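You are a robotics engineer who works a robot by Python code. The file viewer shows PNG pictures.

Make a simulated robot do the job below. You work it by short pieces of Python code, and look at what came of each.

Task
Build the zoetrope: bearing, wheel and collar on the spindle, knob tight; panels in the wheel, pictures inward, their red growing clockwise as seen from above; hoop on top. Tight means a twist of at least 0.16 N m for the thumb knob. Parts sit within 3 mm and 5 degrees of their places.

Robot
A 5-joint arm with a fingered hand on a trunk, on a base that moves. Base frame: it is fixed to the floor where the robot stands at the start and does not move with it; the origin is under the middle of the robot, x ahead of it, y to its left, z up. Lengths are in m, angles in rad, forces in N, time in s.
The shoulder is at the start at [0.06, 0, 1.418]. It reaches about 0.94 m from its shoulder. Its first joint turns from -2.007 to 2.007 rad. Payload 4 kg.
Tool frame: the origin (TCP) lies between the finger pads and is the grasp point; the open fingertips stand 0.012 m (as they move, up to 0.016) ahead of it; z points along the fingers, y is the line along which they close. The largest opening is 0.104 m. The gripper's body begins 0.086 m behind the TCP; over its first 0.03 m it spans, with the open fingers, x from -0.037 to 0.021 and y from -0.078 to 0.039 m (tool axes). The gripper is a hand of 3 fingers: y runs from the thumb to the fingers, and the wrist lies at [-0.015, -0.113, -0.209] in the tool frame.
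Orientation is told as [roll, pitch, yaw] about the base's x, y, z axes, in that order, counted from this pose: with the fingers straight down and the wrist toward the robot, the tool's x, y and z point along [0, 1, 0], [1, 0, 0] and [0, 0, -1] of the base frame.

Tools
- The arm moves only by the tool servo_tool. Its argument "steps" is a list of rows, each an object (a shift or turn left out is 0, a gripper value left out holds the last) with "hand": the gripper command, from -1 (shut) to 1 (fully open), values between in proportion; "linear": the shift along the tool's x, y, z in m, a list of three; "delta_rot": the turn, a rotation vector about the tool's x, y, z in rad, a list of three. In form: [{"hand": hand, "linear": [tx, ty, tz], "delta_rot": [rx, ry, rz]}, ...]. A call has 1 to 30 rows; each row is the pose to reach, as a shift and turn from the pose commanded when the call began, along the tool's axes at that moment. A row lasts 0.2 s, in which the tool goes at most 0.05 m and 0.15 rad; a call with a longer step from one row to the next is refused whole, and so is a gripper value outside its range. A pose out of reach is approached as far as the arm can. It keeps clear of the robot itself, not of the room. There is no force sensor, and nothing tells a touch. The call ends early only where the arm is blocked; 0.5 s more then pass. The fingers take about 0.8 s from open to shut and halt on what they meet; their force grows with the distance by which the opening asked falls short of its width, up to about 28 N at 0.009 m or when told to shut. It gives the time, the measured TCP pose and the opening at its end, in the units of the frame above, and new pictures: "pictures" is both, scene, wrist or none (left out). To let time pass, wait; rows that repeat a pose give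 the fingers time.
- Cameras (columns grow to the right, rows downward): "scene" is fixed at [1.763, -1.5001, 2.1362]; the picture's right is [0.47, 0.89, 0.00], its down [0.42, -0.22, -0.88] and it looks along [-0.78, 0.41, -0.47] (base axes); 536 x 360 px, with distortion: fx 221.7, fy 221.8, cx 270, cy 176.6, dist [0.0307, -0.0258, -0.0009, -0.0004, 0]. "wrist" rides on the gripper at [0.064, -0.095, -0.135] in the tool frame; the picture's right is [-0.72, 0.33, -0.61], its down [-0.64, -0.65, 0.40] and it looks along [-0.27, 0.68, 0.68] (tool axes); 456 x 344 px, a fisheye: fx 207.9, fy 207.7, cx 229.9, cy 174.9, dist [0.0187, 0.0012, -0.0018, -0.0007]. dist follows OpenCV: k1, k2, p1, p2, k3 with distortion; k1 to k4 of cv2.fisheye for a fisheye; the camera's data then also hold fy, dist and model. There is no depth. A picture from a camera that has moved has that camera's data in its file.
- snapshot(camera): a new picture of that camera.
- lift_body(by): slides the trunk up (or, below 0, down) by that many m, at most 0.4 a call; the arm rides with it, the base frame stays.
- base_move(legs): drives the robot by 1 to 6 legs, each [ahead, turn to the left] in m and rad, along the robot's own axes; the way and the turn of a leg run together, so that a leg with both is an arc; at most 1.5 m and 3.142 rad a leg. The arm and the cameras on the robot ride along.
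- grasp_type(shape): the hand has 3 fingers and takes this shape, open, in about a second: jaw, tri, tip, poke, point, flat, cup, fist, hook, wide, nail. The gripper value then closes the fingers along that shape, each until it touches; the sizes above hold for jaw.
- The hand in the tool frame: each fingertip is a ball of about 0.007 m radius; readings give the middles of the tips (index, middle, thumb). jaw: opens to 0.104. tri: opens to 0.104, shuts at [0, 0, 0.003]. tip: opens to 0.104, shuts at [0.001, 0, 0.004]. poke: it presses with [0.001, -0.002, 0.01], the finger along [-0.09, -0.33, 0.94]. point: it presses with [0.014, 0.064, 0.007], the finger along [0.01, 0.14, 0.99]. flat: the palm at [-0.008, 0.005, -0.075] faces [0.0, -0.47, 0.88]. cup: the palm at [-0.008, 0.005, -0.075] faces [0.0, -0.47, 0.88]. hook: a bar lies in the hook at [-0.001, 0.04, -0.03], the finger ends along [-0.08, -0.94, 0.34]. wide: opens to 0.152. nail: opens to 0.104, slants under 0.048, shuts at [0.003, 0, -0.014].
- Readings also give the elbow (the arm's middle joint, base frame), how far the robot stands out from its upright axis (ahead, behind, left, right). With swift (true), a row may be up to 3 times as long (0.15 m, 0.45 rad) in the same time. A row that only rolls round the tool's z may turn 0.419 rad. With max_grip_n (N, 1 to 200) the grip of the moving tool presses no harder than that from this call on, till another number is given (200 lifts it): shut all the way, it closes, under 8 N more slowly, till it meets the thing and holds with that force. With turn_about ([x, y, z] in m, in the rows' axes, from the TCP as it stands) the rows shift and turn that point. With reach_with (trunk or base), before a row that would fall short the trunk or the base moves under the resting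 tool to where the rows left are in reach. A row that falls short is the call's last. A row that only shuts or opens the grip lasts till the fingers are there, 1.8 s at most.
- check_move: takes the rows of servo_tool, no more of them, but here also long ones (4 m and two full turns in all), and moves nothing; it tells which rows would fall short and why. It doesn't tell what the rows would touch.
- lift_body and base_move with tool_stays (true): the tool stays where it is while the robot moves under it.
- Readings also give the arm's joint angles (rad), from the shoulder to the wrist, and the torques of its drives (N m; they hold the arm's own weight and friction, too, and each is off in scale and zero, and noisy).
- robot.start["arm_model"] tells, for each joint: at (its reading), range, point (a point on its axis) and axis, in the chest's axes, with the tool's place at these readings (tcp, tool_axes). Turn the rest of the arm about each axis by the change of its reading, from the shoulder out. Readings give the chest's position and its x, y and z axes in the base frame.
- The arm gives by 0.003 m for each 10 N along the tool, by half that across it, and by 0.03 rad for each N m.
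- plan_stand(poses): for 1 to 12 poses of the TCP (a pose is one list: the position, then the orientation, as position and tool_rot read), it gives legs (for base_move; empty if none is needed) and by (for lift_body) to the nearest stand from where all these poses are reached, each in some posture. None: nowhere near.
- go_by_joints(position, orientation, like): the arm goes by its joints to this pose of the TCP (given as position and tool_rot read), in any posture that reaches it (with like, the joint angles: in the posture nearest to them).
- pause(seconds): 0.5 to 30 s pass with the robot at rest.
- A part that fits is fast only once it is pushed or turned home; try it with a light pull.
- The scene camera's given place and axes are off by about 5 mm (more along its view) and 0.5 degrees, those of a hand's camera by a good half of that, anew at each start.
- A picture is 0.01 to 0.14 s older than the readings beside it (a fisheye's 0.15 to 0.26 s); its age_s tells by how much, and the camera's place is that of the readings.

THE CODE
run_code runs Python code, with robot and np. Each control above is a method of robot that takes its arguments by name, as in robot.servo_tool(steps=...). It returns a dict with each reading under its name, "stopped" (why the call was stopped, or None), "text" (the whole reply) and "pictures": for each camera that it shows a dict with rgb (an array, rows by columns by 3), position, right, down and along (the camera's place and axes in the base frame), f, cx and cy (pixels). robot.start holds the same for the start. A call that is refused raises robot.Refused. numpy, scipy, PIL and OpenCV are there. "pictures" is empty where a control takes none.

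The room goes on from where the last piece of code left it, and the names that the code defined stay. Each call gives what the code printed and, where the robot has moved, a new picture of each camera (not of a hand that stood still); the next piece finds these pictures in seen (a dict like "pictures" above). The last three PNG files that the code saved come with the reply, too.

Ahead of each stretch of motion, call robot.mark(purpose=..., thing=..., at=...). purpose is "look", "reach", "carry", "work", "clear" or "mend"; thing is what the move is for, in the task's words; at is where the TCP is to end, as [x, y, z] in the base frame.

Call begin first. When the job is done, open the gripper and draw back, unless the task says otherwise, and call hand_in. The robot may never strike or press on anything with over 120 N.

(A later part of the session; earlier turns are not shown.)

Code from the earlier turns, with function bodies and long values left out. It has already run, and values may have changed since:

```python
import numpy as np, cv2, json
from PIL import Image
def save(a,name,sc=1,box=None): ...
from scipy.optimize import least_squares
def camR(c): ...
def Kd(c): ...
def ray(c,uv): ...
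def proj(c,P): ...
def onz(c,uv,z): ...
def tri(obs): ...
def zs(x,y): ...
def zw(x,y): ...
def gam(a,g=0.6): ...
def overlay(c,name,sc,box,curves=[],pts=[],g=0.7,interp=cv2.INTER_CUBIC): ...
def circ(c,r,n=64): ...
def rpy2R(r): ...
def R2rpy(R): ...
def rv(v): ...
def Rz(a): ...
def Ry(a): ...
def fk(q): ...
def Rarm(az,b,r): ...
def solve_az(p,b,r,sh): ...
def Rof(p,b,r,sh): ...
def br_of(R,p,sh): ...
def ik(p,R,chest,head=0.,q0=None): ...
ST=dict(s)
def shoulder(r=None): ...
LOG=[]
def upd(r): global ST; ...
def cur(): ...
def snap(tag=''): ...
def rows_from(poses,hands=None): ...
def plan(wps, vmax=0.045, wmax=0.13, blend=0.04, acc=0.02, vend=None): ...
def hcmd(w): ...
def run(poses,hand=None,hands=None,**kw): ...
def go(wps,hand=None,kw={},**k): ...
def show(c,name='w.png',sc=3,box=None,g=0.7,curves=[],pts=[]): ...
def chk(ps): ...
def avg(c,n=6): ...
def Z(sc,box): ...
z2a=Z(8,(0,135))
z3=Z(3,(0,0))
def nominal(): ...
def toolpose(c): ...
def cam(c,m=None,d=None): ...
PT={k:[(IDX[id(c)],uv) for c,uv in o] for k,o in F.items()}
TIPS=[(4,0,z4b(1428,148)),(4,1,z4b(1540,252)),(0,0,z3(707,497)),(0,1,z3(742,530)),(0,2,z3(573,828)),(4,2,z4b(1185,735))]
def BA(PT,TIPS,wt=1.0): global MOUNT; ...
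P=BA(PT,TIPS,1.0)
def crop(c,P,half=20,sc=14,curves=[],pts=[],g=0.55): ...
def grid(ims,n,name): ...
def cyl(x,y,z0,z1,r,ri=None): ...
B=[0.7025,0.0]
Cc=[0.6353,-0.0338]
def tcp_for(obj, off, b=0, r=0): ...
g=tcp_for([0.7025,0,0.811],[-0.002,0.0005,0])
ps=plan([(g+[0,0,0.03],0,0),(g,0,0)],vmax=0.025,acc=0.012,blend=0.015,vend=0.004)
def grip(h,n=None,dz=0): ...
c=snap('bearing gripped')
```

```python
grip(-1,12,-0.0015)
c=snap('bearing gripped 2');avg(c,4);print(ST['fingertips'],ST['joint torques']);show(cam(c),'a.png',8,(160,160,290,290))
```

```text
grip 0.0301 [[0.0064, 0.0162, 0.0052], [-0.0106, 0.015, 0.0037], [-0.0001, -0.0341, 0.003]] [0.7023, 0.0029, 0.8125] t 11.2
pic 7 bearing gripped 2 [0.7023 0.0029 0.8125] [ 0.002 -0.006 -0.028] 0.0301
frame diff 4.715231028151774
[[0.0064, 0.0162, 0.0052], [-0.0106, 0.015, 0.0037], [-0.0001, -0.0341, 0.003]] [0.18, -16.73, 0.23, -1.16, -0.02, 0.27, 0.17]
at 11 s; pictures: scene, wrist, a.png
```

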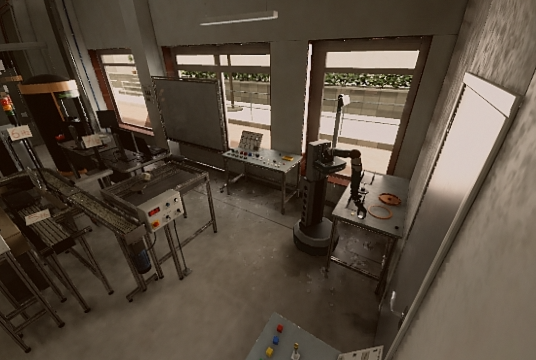

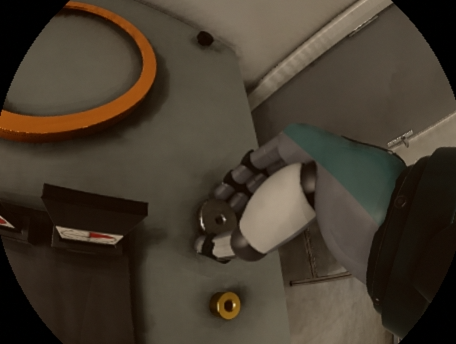

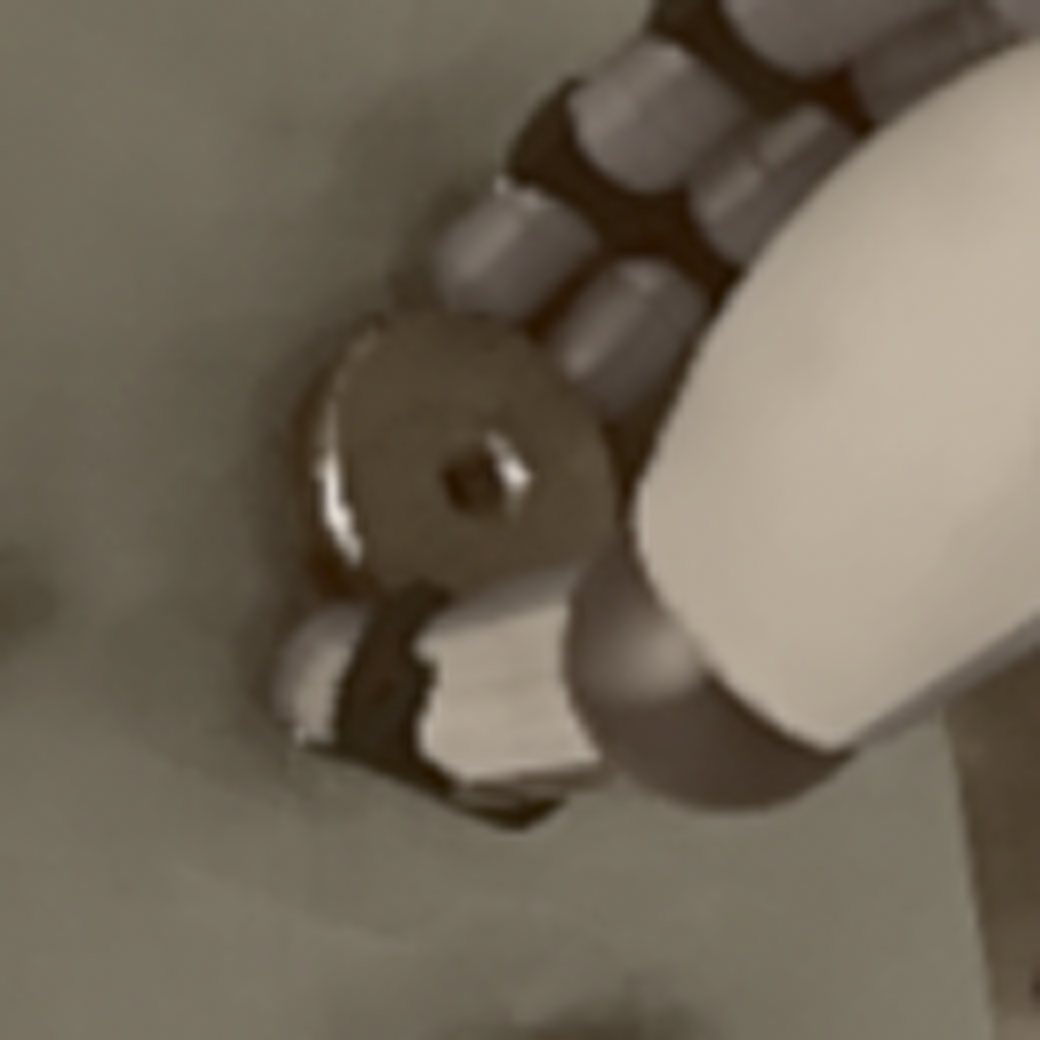

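```python
robot.mark(purpose='carry',thing='bearing',at=[0.38,0.39,0.86])
p,R=cur()
ps=plan([(p+[0,0,0.06],0,0)],vmax=0.02,acc=0.005,vend=0.012)
run(ps)
c=snap('bearing lifted');avg(c,4);print(ST['fingertips'],ST['joint torques']);show(cam(c),'a.png',8,(160,160,290,290))
```

```text
at [0.7009 0.0031 0.8709] err mm [-1.4  0.2 -1.6] rot err [-0.003  0.008  0.007] grip 0.0251 t 12.9
pic 8 bearing lifted [0.7009 0.0031 0.8709] [-0.003  0.008 -0.019] 0.0251
frame diff 12.131147575819394
[[0.0072, 0.0125, 0.0039], [-0.011, 0.0138, 0.0043], [0.0007, -0.0322, 0.0026]] [0.34, -20.83, 0.22, -3.45, -0.04, -0.6, 0.3]
at 13 s; pictures: scene, wrist, a.png
```

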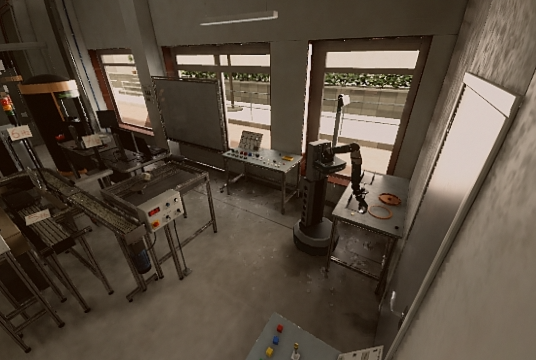

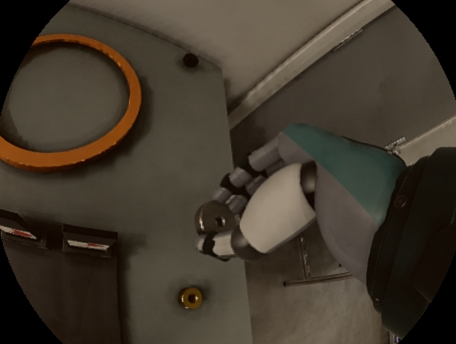

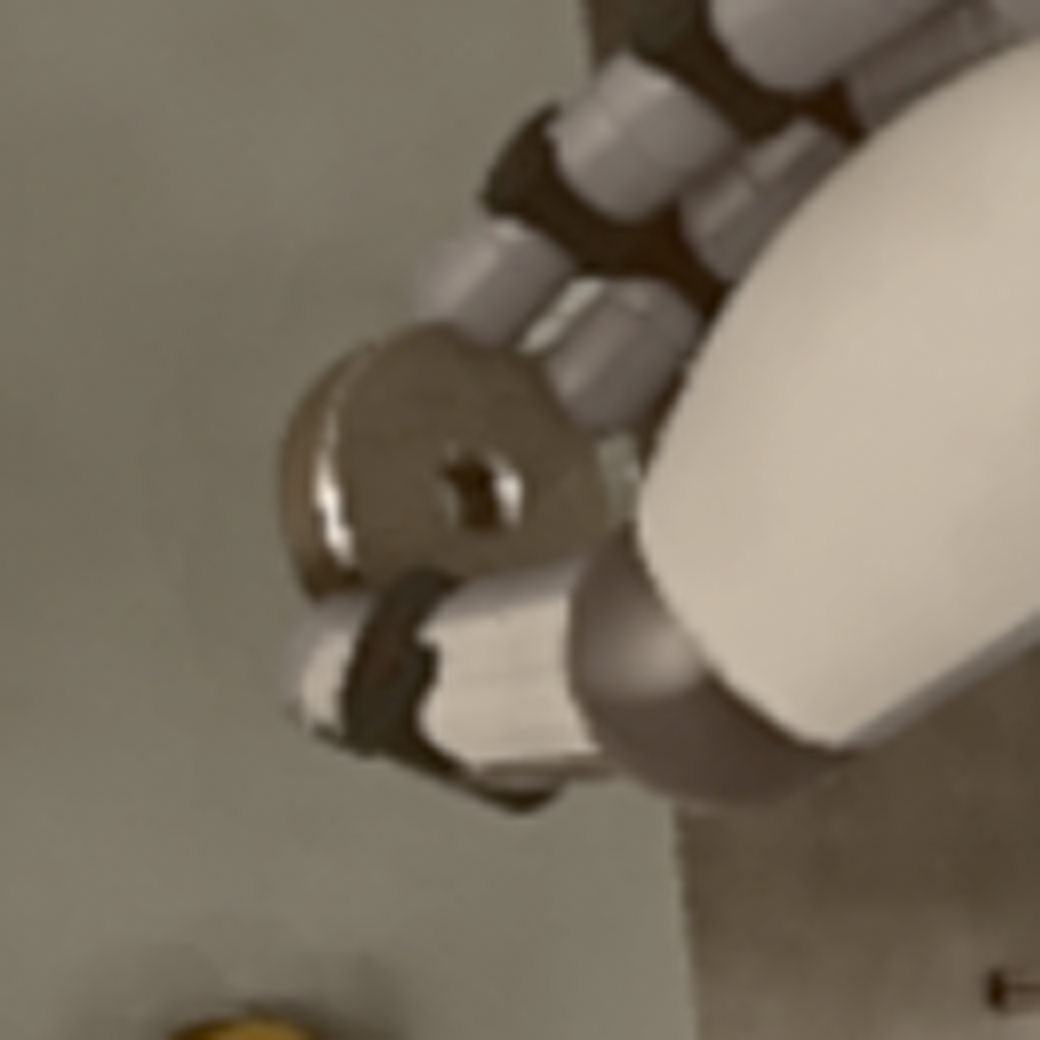

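```python
p,R=cur()
ps=plan([([0.69,0.02,0.975],0,0),([0.53,0.27,0.98],0,0)],blend=0.06)
if chk(ps):
    run(ps);c=snap('way to spindle');avg(c);print(ST['fingertips']);show(cam(c),'a.png')
```

```text
at [0.5335 0.2693 0.9786] err mm [ 3.5 -0.7 -1.4] rot err [ 0.004 -0.005 -0.006] grip 0.0253 t 15.6
pic 9 way to spindle [0.5335 0.2693 0.9786] [ 0.    -0.006  0.63 ] 0.0253
frame diff 1.2362747348021217
[[0.0052, 0.0136, 0.0042], [-0.011, 0.0134, 0.0037], [0.0, -0.0319, 0.0031]]
at 16 s; pictures: scene, wrist, a.png
```

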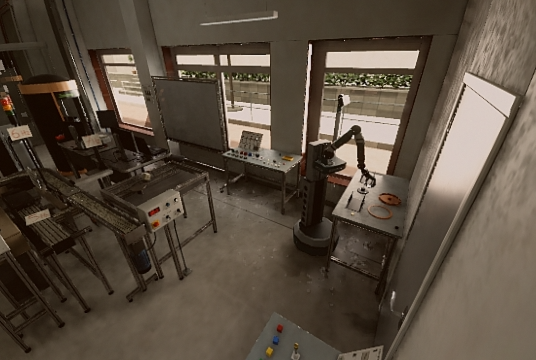

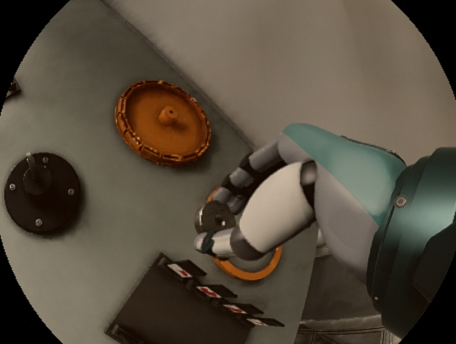

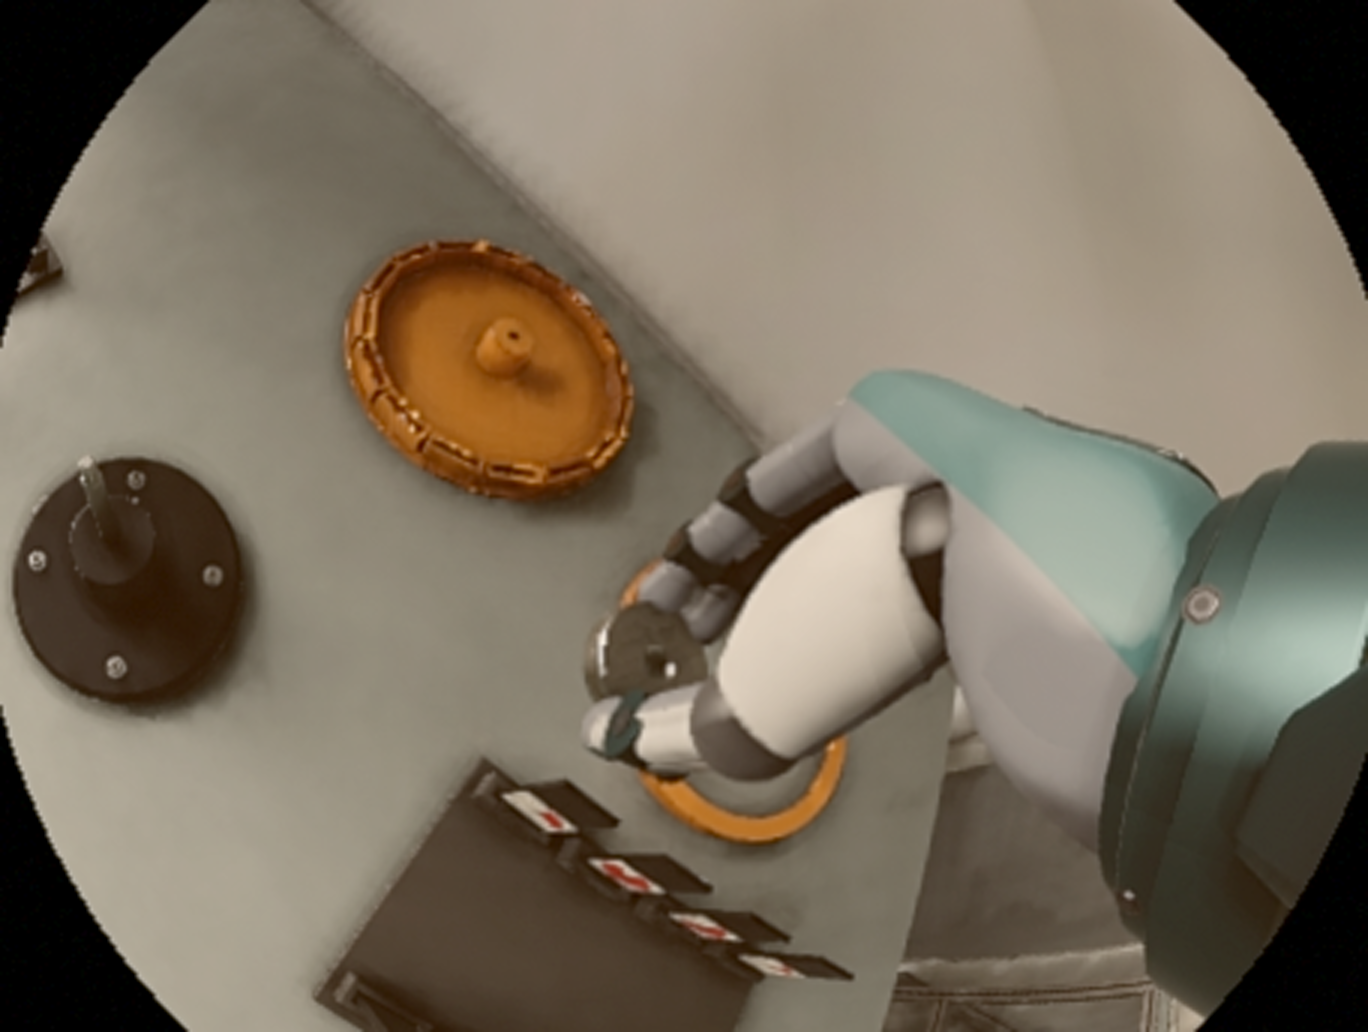

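```python
C9=LOG[9]
show(cam(C9),'a.png',12,(0,145,90,240),g=0.5)
show(cam(C9),'b.png',11,(110,72,220,172),g=0.7)
show(cam(C9),'c.png',7,(100,245,290,344),g=0.6)
```

```text
at 16 s; pictures: a.png, b.png, c.png
```

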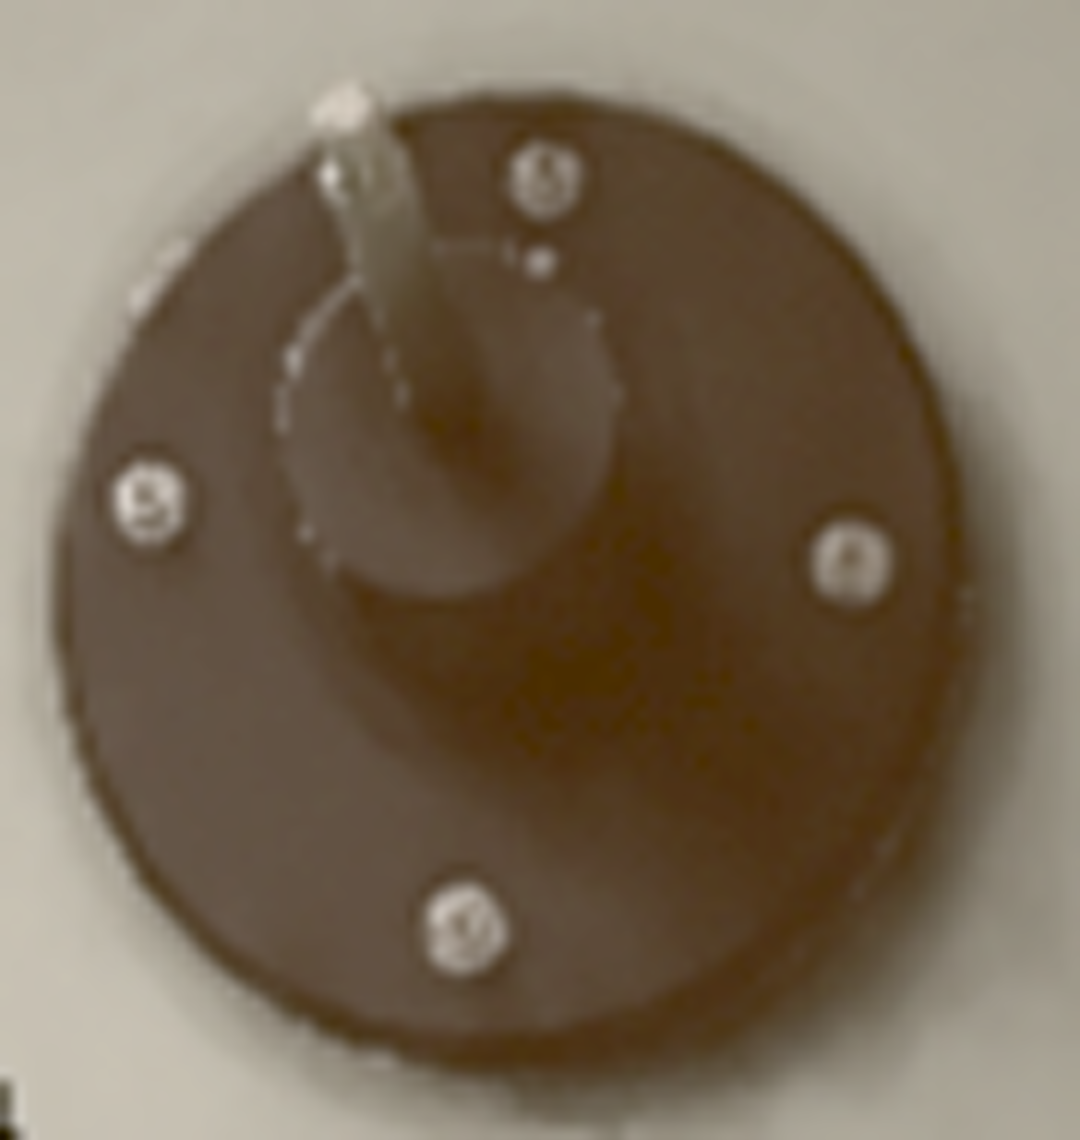

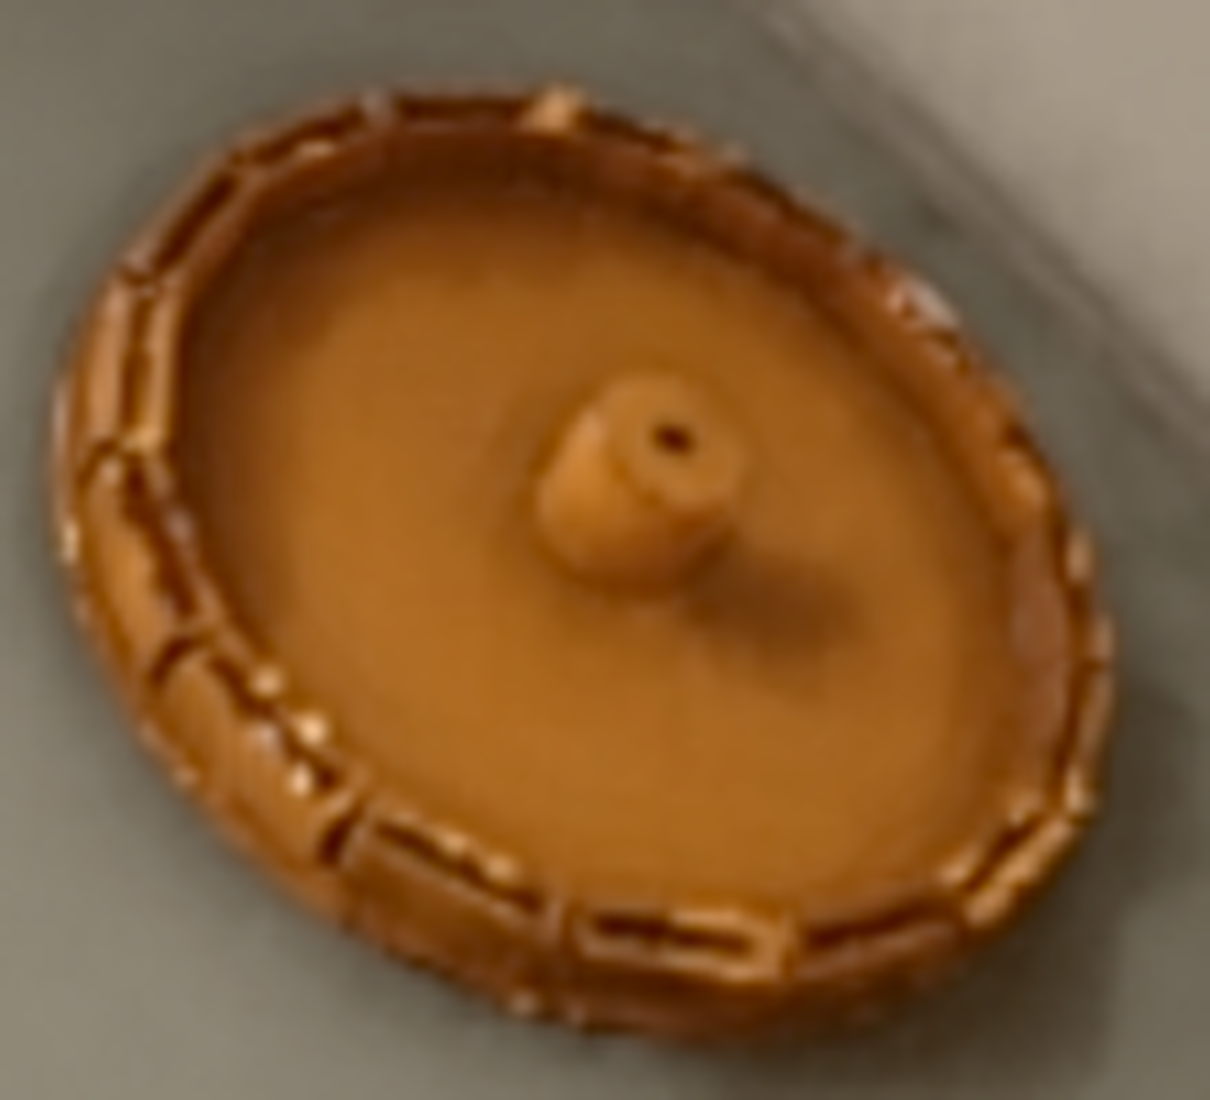

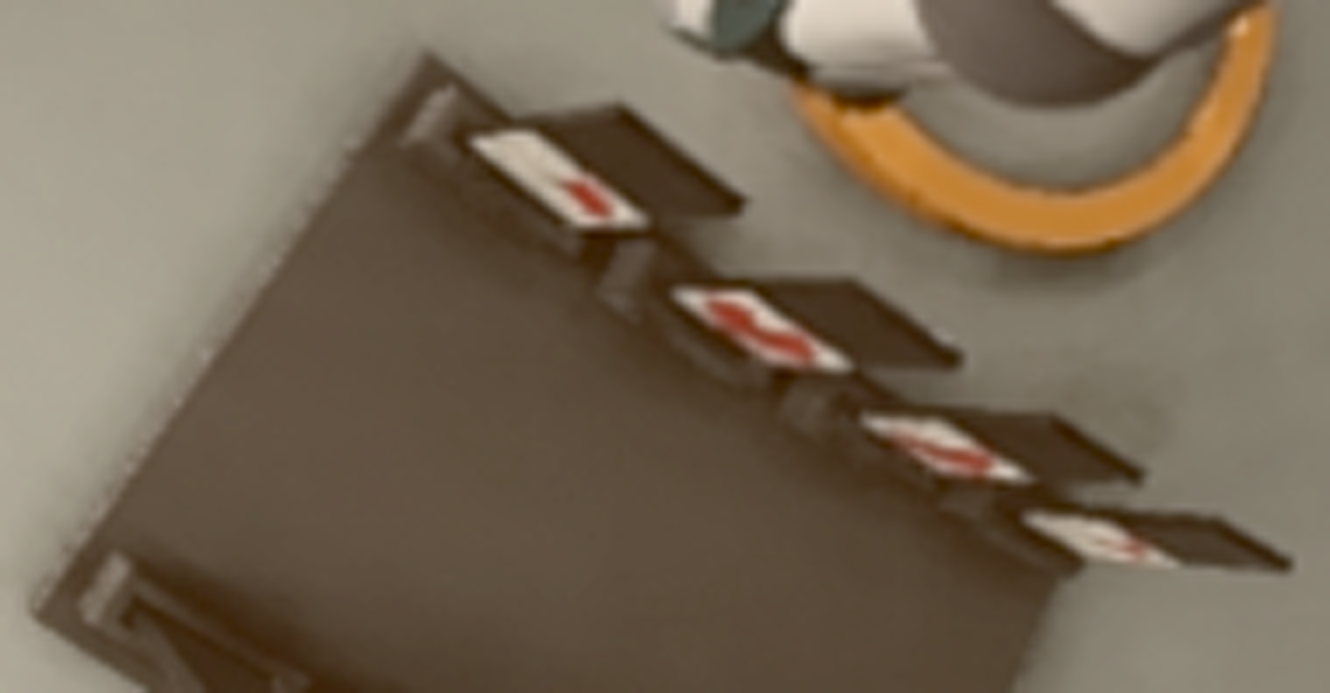

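```python
z9a=Z(12,(0,145));z9b=Z(11,(110,72));z9c=Z(7,(100,245))
scr9=[z9a(545,180),z9a(851,563),z9a(465,928),z9a(150,502)]
c=cam(C9)
for z in (.808,.812,.816):
    Q=onz(c,scr9,z);print(z,Q.mean(0),np.linalg.norm(Q-Q.mean(0),axis=1))
Q=onz(c,scr9,.812).mean(0)
def h_on_axis(c,xy,uv):
    o=least_squares(lambda z:proj(c,[xy[0],xy[1],z[0]])-uv,[.85]);return o.x[0],o.fun
print(h_on_axis(c,Q,z9a(450,420)),h_on_axis(c,Q,z9a(343,105)),h_on_axis(c,Q,z9a(368,175)))
print('hub',[onz(c,z9b(674,439),z) for z in (.83,.835,.84)])
```

```text
0.808 [0.3855 0.3844 0.808 ] [0.0458 0.0458 0.0458 0.0459]
0.812 [0.3859 0.3828 0.812 ] [0.0452 0.0452 0.0452 0.0453]
0.816 [0.3864 0.3812 0.816 ] [0.0446 0.0446 0.0446 0.0447]
(np.float64(0.8448709956724048), array([-0.0884,  0.0328])) (np.float64(0.9099484745058881), array([ 0.0214, -0.0064])) (np.float64(0.8977360764795697), array([-0.2451,  0.0772]))
hub [array([0.6351, 0.4953, 0.83  ]), array([0.6312, 0.4912, 0.835 ]), array([0.6274, 0.4871, 0.84  ])]
at 16 s; pictures: none, as the robot has not moved
```

```python
SP=np.array([0.386,0.3825])
ps=plan([(tcp_for([*SP,0.972],[-0.002,-0.009,0]),0,0)])
if chk(ps):
    run(ps);c=snap('over spindle');avg(c);print(ST['fingertips']);show(cam(c),'a.png');show(cam(c),'b.png',10,(125,190,255,310),g=0.5)
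```

```text
at [0.3858 0.3919 0.9737] err mm [-2.8  0.6  1.7] rot err [-0.004  0.002  0.005] grip 0.0244 t 17.5
pic 10 over spindle [0.3858 0.3919 0.9737] [0.    0.004 1.07 ] 0.0244
frame diff 0.9568628450972392
[[0.0055, 0.013, 0.0049], [-0.011, 0.0134, 0.0037], [0.0004, -0.0326, 0.0032]]
at 17 s; pictures: scene, wrist, a.png, b.png
```

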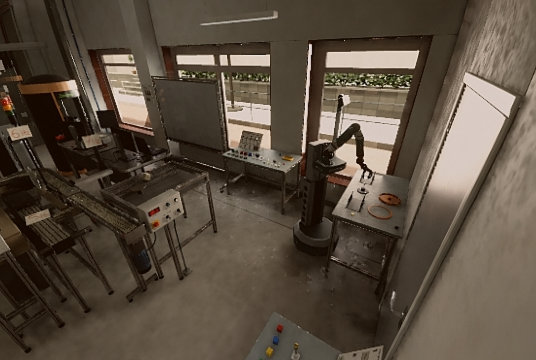

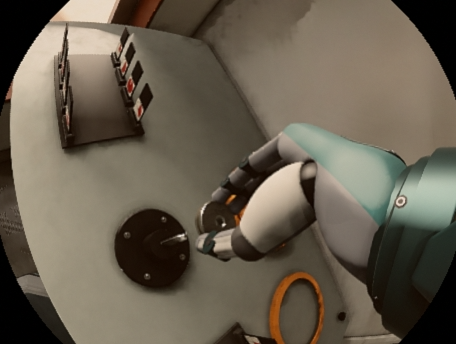

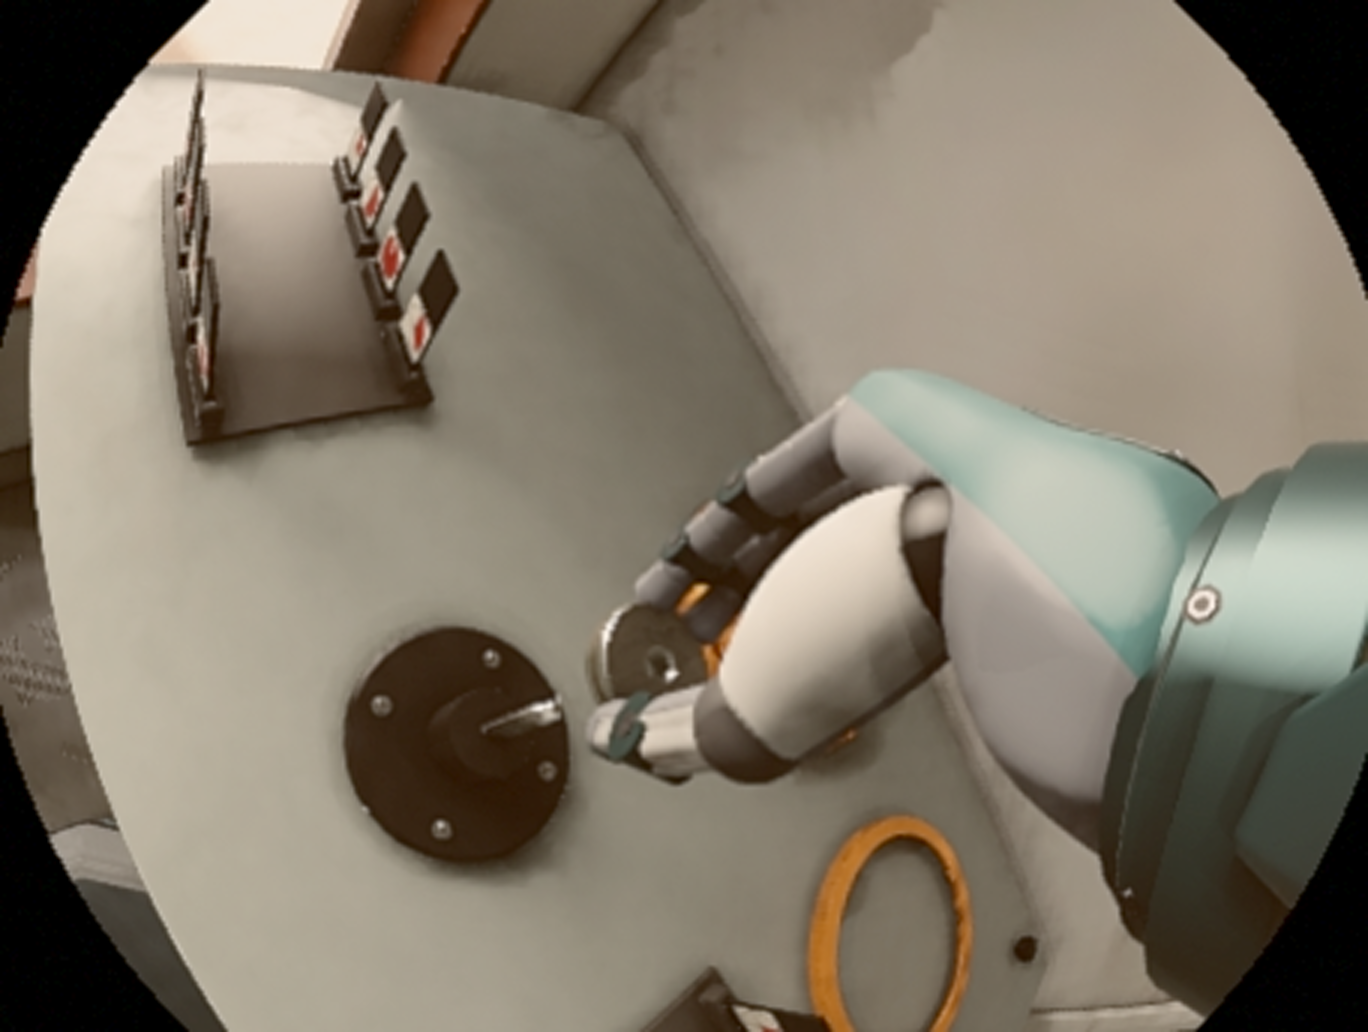

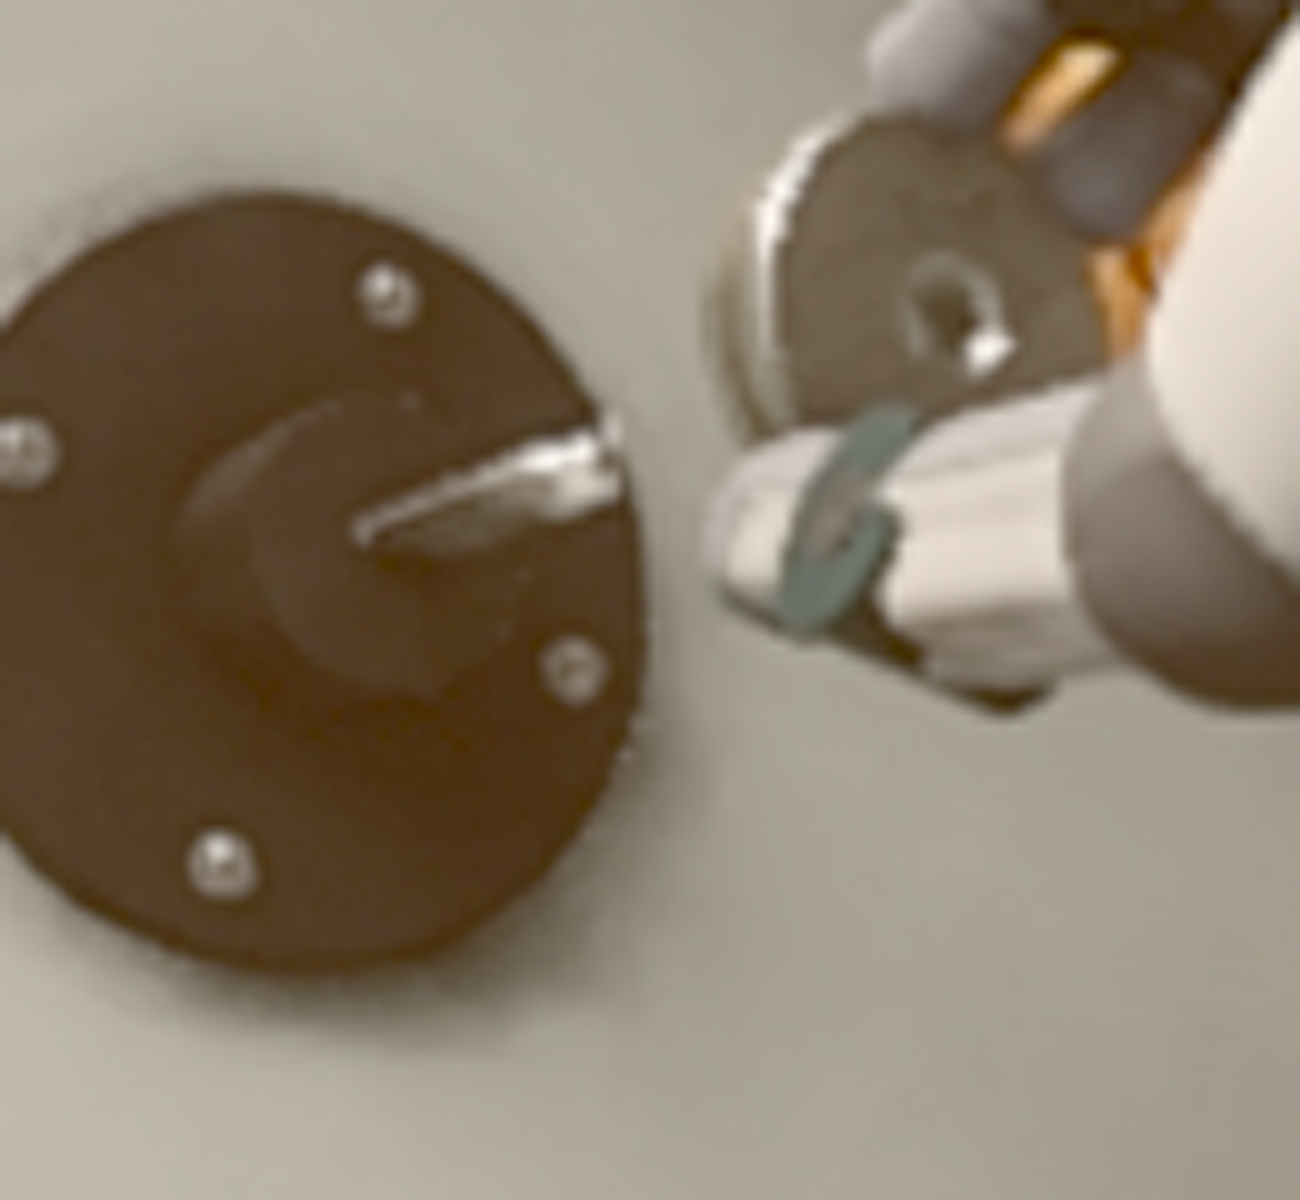

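```python
def blob(c,uv,r=3.5,sign=1,it=4):
    im=c['rgb'].astype(float).mean(2);uv=np.array(uv,float);Y,X=np.mgrid[:im.shape[0],:im.shape[1]]
    for _ in range(it):
        d=np.hypot(X-uv[0],Y-uv[1]);bg=np.median(im[(d>r)&(d<r+2)]);m=d<r+.5
        w=np.clip(sign*(im[m]-bg),0,None);w=np.minimum(w,np.percentile(w,70));uv=np.array([w@X[m],w@Y[m]])/w.sum()
    return uv
z10=Z(10,(125,190))
scr10=[z10(389,294),z10(575,668),z10(223,864),z10(22,452)]
for k in range(4):
    a=blob(LOG[9],scr9[k],4.2);b=blob(LOG[10],scr10[k],4.2);print(a-scr9[k],b-scr10[k],onz(cam(LOG[9]),a,.812),onz(cam(LOG[10]),b,.812))
for i in range(11):
    c=cam(LOG[i]);u=proj(c,P['knob']);print(i,u)
show(cam(LOG[10]),'a.png',8,(210,262,360,344),g=0.6)
```

```text
[-0.0984 -0.0583] [-0.0618  0.0447] [0.397  0.4267 0.812 ] [0.3932 0.4257 0.812 ]
[ 0.0226 -0.1848] [0.0242 0.0888] [0.4298 0.3717 0.812 ] [0.4261 0.3703 0.812 ]
[-0.1792 -0.0361] [-0.1796  0.0062] [0.3746 0.3391 0.812 ] [0.3706 0.3377 0.812 ]
[-0.2301 -0.0823] [-0.1566 -0.2551] [0.3417 0.3944 0.812 ] [0.3384 0.3931 0.812 ]
0 [50.3535 52.1646]
1 [36.4571 61.1458]
2 [178.8513  89.2321]
3 [158.0573 111.7078]
4 [190.0401  63.7241]
5 [206.1236  37.622 ]
6 [206.6713  36.6861]
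7 [204.8345  38.4137]
8 [190.6818  59.7319]
9 [306.909 222.451]
10 [342.5406 315.0201]
at 17 s; pictures: a.png
```

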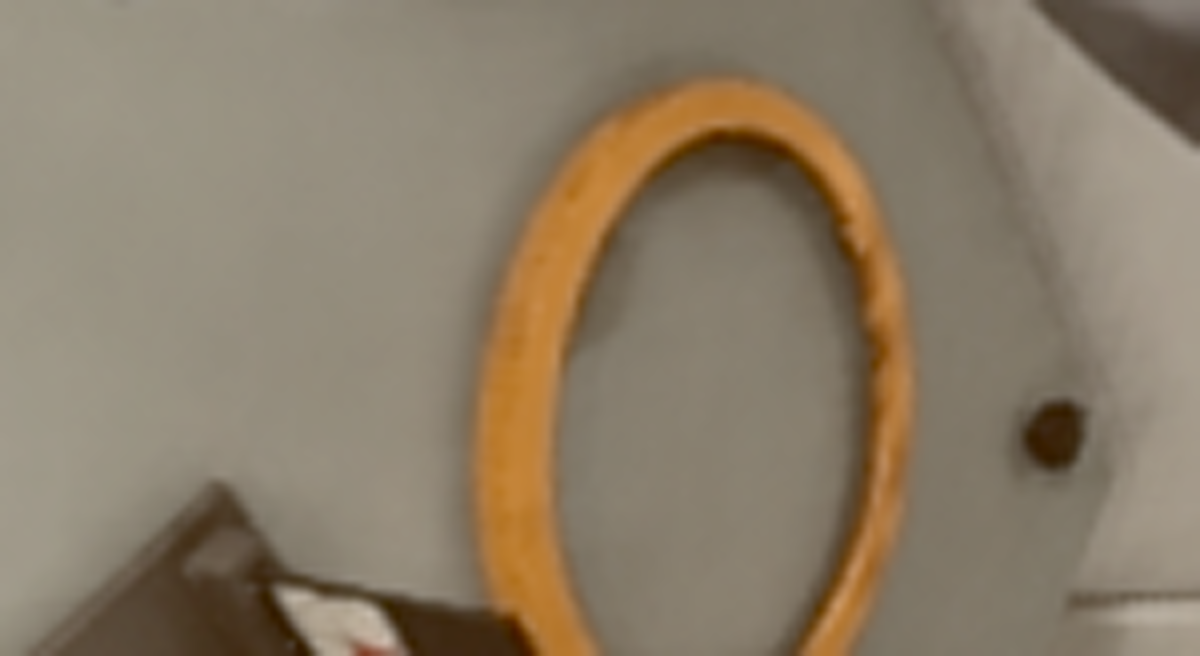

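```python
z10a=Z(8,(210,262))
for k in range(4): PT['screw%d'%k]=[(9,blob(LOG[9],scr9[k],4.2)),(10,blob(LOG[10],scr10[k],4.2))]
PT['knob']=[(i,blob(LOG[i],proj(cam(LOG[i]),P['knob']),r,-1)) for i,r in [(0,5),(1,6),(2,6),(3,7),(4,8),(5,9),(8,8),(10,5)]]
PT['plate far L']=[(2,z2a(221,283)),(9,z9c(426,50)),(10,z10a(217,480))]
PT['plate near L']=[(2,z2a(101,957)),(9,z9c(31,612))]
PT['rear L top L']=[(2,z2a(187,120)),(9,z9c(620,103)),(10,z10a(520,614))]
PT['rear L top R']=[(2,z2a(334,150)),(9,z9c(746,208))]
PT['rear L pic TL']=[(2,z2a(217,227)),(9,z9c(527,130)),(10,z10a(375,600))]
PT['rear L pic BL']=[(2,z2a(240,294)),(9,z9c(467,139)),(10,z10a(268,586))]
PT['rear L pic TR']=[(2,z2a(349,249)),(9,z9c(650,226))]
PT['rear L pic BR']=[(2,z2a(367,319)),(9,z9c(584,228))]
PT['rear R top R']+=[(9,z9c(1296,568))]
PT['rear R pic TR']+=[(9,z9c(1185,568))]
PT['rear R pic BL']+=[(9,z9c(1022,513))]
PT['rear 2 top L']=[(2,z2a(468,181)),(9,z9c(858,281))]
PT['rear 2 top R']=[(2,z2a(623,212)),(9,z9c(966,361))]
PT['rack2 corner']=[(9,z3(63,272)),(10,z3(433,401))]
P=BA(PT,TIPS,1.0)
```

```text
mount [-0.0029 -0.0003  0.0001  0.0012 -0.0023 -0.0007] sd [0.0007 0.0009 0.0009 0.0026 0.0015 0.0018] cost 41.08985811484412 262
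[[ 0.0001  0.0001  0.0003  0.0005 -0.0008  0.0006]
 [-0.0002  0.0003 -0.      0.0004 -0.0005 -0.0003]
 [-0.0002 -0.0016  0.0004 -0.0005 -0.     -0.0005]
 [ 0.0002  0.0002 -0.0005  0.0003  0.0001 -0.001 ]
 [ 0.0002  0.0002 -0.0002  0.      0.      0.0008]
 [-0.     -0.0001 -0.0001 -0.0001  0.0002 -0.0001]
 [ 0.     -0.0001  0.     -0.0001 -0.     -0.0003]
 [-0.0004 -0.0009  0.     -0.001   0.0009  0.0009]
 [ 0.0002  0.0005  0.      0.0003 -0.0015  0.0008]]
bearing hole [ 0.7023 -0.0005  0.8097] [(0.4, 0.1), (0.0, -0.1), (-0.3, 0.0), (-0.0, -0.0)]
collar hole [ 0.6356 -0.0344  0.813 ] [(0.3, -0.3), (0.0, 0.3), (0.2, -0.1), (-0.2, 0.1), (-0.1, -0.1)]
knob [0.9604 0.1562 0.8071] [(-0.2, -0.1), (0.2, -0.1), (-0.1, -0.2), (-0.0, 0.3), (-0.1, 0.1), (-0.0, 0.1), (0.1, 0.1), (0.3, -0.3)]
rear R top R [0.6327 0.0621 0.8907] [(0.2, -0.1), (-0.3, 0.0), (0.2, 0.3), (-0.0, -0.0), (0.1, -0.1)]
rear R top L [0.6178 0.0874 0.891 ] [(0.0, -0.0), (-0.2, -0.2), (-0.6, 0.3), (0.2, -0.0)]
rear R pic TR [0.6307 0.0608 0.8576] [(-0.2, 0.1), (0.5, -0.1), (0.1, 0.5), (-0.1, -0.1), (-0.2, 0.1), (0.0, -0.1)]
rear R pic TL [0.6154 0.0868 0.8572] [(0.2, -0.1), (0.0, 0.2), (-0.3, -0.0), (-0.0, -0.1), (0.1, 0.1)]
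rear R pic BR [0.6293 0.0605 0.8284] [(-0.3, -0.0), (0.0, 0.0), (0.1, -0.4), (0.1, 0.4), (-0.0, -0.3)]
rear R pic BL [0.6142 0.0864 0.8285] [(-0.3, 0.9), (-0.2, -0.3), (0.5, -0.7), (-0.1, 0.1), (0.3, -0.1), (-0.1, 0.7)]
front R top R [0.5281 0.0012 0.8926] [(0.1, -0.4), (-0.3, 0.2), (0.3, 0.3), (-0.0, -0.2)]
plate corner [ 0.5233 -0.0178  0.8032] [(0.2, -0.0), (-0.1, -0.1), (-0.3, 0.6), (0.2, -0.3)]
table corner [ 0.5312 -0.1949  0.7977] [(-0.3, 0.0), (0.3, 0.1)]
foot [ 1.1241 -1.1279 -0.004 ] [(-0.0, 0.1), (-0.0, 0.3), (0.0, -0.4)]
screw0 [0.3961 0.4278 0.8061] [(-0.0, 0.1), (0.0, -0.0)]
screw1 [0.4295 0.3715 0.8069] [(-0.0, 0.2), (0.1, -0.1)]
screw2 [0.3734 0.3384 0.8063] [(-0.1, 0.2), (0.1, -0.2)]
screw3 [0.3402 0.3944 0.8072] [(-0.0, 0.1), (0.1, -0.1)]
plate far L [0.5359 0.2518 0.8006] [(0.3, -2.4), (-1.3, 0.2), (0.0, 0.1)]
plate near L [0.4093 0.1751 0.8032] [(-0.1, 0.1), (0.1, -0.1)]
rear L top L [0.5327 0.2338 0.8896] [(0.0, -0.5), (-0.0, 0.1), (-0.2, 0.1)]
rear L top R [0.5477 0.2075 0.8893] [(-0.1, 0.4), (0.2, -0.2)]
rear L pic TL [0.5305 0.2322 0.8537] [(0.0, -0.3), (-0.0, -0.0), (-0.2, 0.2)]
rear L pic BL [0.5297 0.232  0.824 ] [(0.1, 0.1), (-0.2, 0.2), (0.4, -0.4)]
rear L pic TR [0.5449 0.2059 0.8573] [(-0.1, 0.3), (0.2, -0.2)]
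rear L pic BR [0.5448 0.2054 0.8273] [(0.0, -0.0), (-0.0, 0.0)]
rear 2 top L [0.5618 0.1848 0.8896] [(0.1, -0.2), (-0.1, 0.1)]
rear 2 top R [0.5767 0.159  0.8897] [(-0.1, 0.3), (0.2, -0.2)]
rack2 corner [0.3438 0.583  0.796 ] [(0.1, -0.2), (-0.2, 0.2)]
4 0 [-0.4721  0.3592]
4 1 [-0.1578 -0.4095]
0 0 [-0.1372  0.2678]
0 1 [-0.9382 -0.6175]
0 2 [-0.6778 -1.017 ]
4 2 [2.0387 0.7531]
at 17 s; pictures: none, as the robot has not moved
```

```python
from scipy.ndimage import map_coordinates, gaussian_filter
HM=np.zeros((344,456),np.uint8)
cv2.fillPoly(HM,[np.array([(176,270),(190,240),(190,205),(215,172),(228,155),(255,135),(290,116),(456,130),(456,344),(375,344),(362,285),(318,245),(262,268),(225,275),(200,295),(178,292)])],1)
Yg,Xg=np.mgrid[:344,:456]
OUT=(np.hypot(Xg-229.9,Yg-174.9)>229)
BAD=(HM>0)|OUT;BAD[:3]=BAD[-3:]=True;BAD[:,:3]=BAD[:,-3:]=True
def lin(c):
    if 'lin' not in c: c['lin']=(c.get('f32',c['rgb']).astype(float)/255)**2.2
    return c['lin']
def chan(c,kind):
    L=lin(c); return L@np.array({'lum':[.3,.59,.11],'or':[1,0,-1.],'blue':[0,0,1.],'red':[1.,0,0]}[kind])
def find_edges(i,P,Pout,kind,sign,rng=2.5,minc=0.25,bad=None):
    # P: curve points; Pout: points a bit to the outside; sign +1: outside brighter
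    c=cam(LOG[i]);im=chan(LOG[i],kind);u=proj(c,P);t=np.gradient(u,axis=0);n=np.c_[t[:,1],-t[:,0]];n/=np.linalg.norm(n,axis=1)[:,None]+1e-12
    n*=np.sign(((proj(c,Pout)-u)*n).sum(1))[:,None];ss=np.arange(-rng-1.5,rng+1.51,.1);out=[];bad=BAD if bad is None else bad
    for k in range(len(u)):
        x,y=np.round(u[k]).astype(int)
        if not(0<=x<456 and 0<=y<344) or bad[y,x]: continue
        tt=np.array([-n[k,1],n[k,0]]);pr=0
        for a in(-.7,0,.7):
            q=u[k]+a*tt+ss[:,None]*n[k];pr=pr+map_coordinates(im,[q[:,1],q[:,0]],order=3 if 0 else 1,mode='nearest')/3
        g=np.gradient(gaussian_filter(pr,4));g=g*(sign if sign else np.sign(g[np.argmax(abs(g))]));j=15+np.argmax(g[15:-15])
        if j in(15,len(ss)-16): continue
        a,b=pr[j-15],pr[j+15]
        if abs(a-b)/(max(abs(a),abs(b))+1e-6)<minc: continue
        w=np.clip(g[j-12:j+13]-0.3*g[j],0,None);s0=(w@ss[j-12:j+13])/w.sum()
        out.append((k,*(u[k]+s0*n[k]),*n[k]))
    return np.array(out).reshape(-1,5)
SC=dict(zt=.798,th=np.radians(30.6),tx=.5312,ty=-.1949,tl=1.13,hx=.735,hy=.225,hRo=.107,hRi=.091,hz=.812,sx=.385,sy=.383,pR=.058,pz=.807,sr=.046,sa=np.arctan2(.4278-.383,.3961-.385),sz=.808,bh=0.,bt=0.)
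def UV(S): return np.array([np.cos(S['th']),np.sin(S['th']),0]),np.array([-np.sin(S['th']),np.cos(S['th']),0])
def curves(S,e=0.):
    U,V=UV(S);o=np.array([S['tx'],S['ty'],S['zt']]);t=np.linspace(.02,.98,120)[:,None]
    return {'near':o+V*t*1.1-U*e,'right':o+U*t*.55-V*e,'hO':circ([S['hx'],S['hy'],S['hz']],S['hRo']+e,160),'hI':circ([S['hx'],S['hy'],S['hz']],S['hRi']-e,160),'pl':circ([S['sx'],S['sy'],S['pz']],S['pR']+e,100)}
# first guess of the hoop from clicked outer top edge in picture 3
Q=onz(cam(LOG[3]),[z3(200,317),z3(362,470),z3(320,365),z3(100,352),z3(330,570)],.812)
o=least_squares(lambda x:np.hypot(Q[:,0]-x[0],Q[:,1]-x[1])-x[2],[.73,.22,.1]);print(o.x,o.fun)
SC.update(hx=o.x[0],hy=o.x[1],hRo=o.x[2],hRi=o.x[2]-.015)
cu=curves(SC)
show(cam(LOG[3]),'a.png',curves=list(cu.values()));show(cam(LOG[10]),'b.png',curves=list(cu.values()))
```

```text
[0.7274 0.2235 0.1094] [ 0.0007 -0.0016  0.0005 -0.0007  0.001 ]
at 17 s; pictures: a.png, b.png
```

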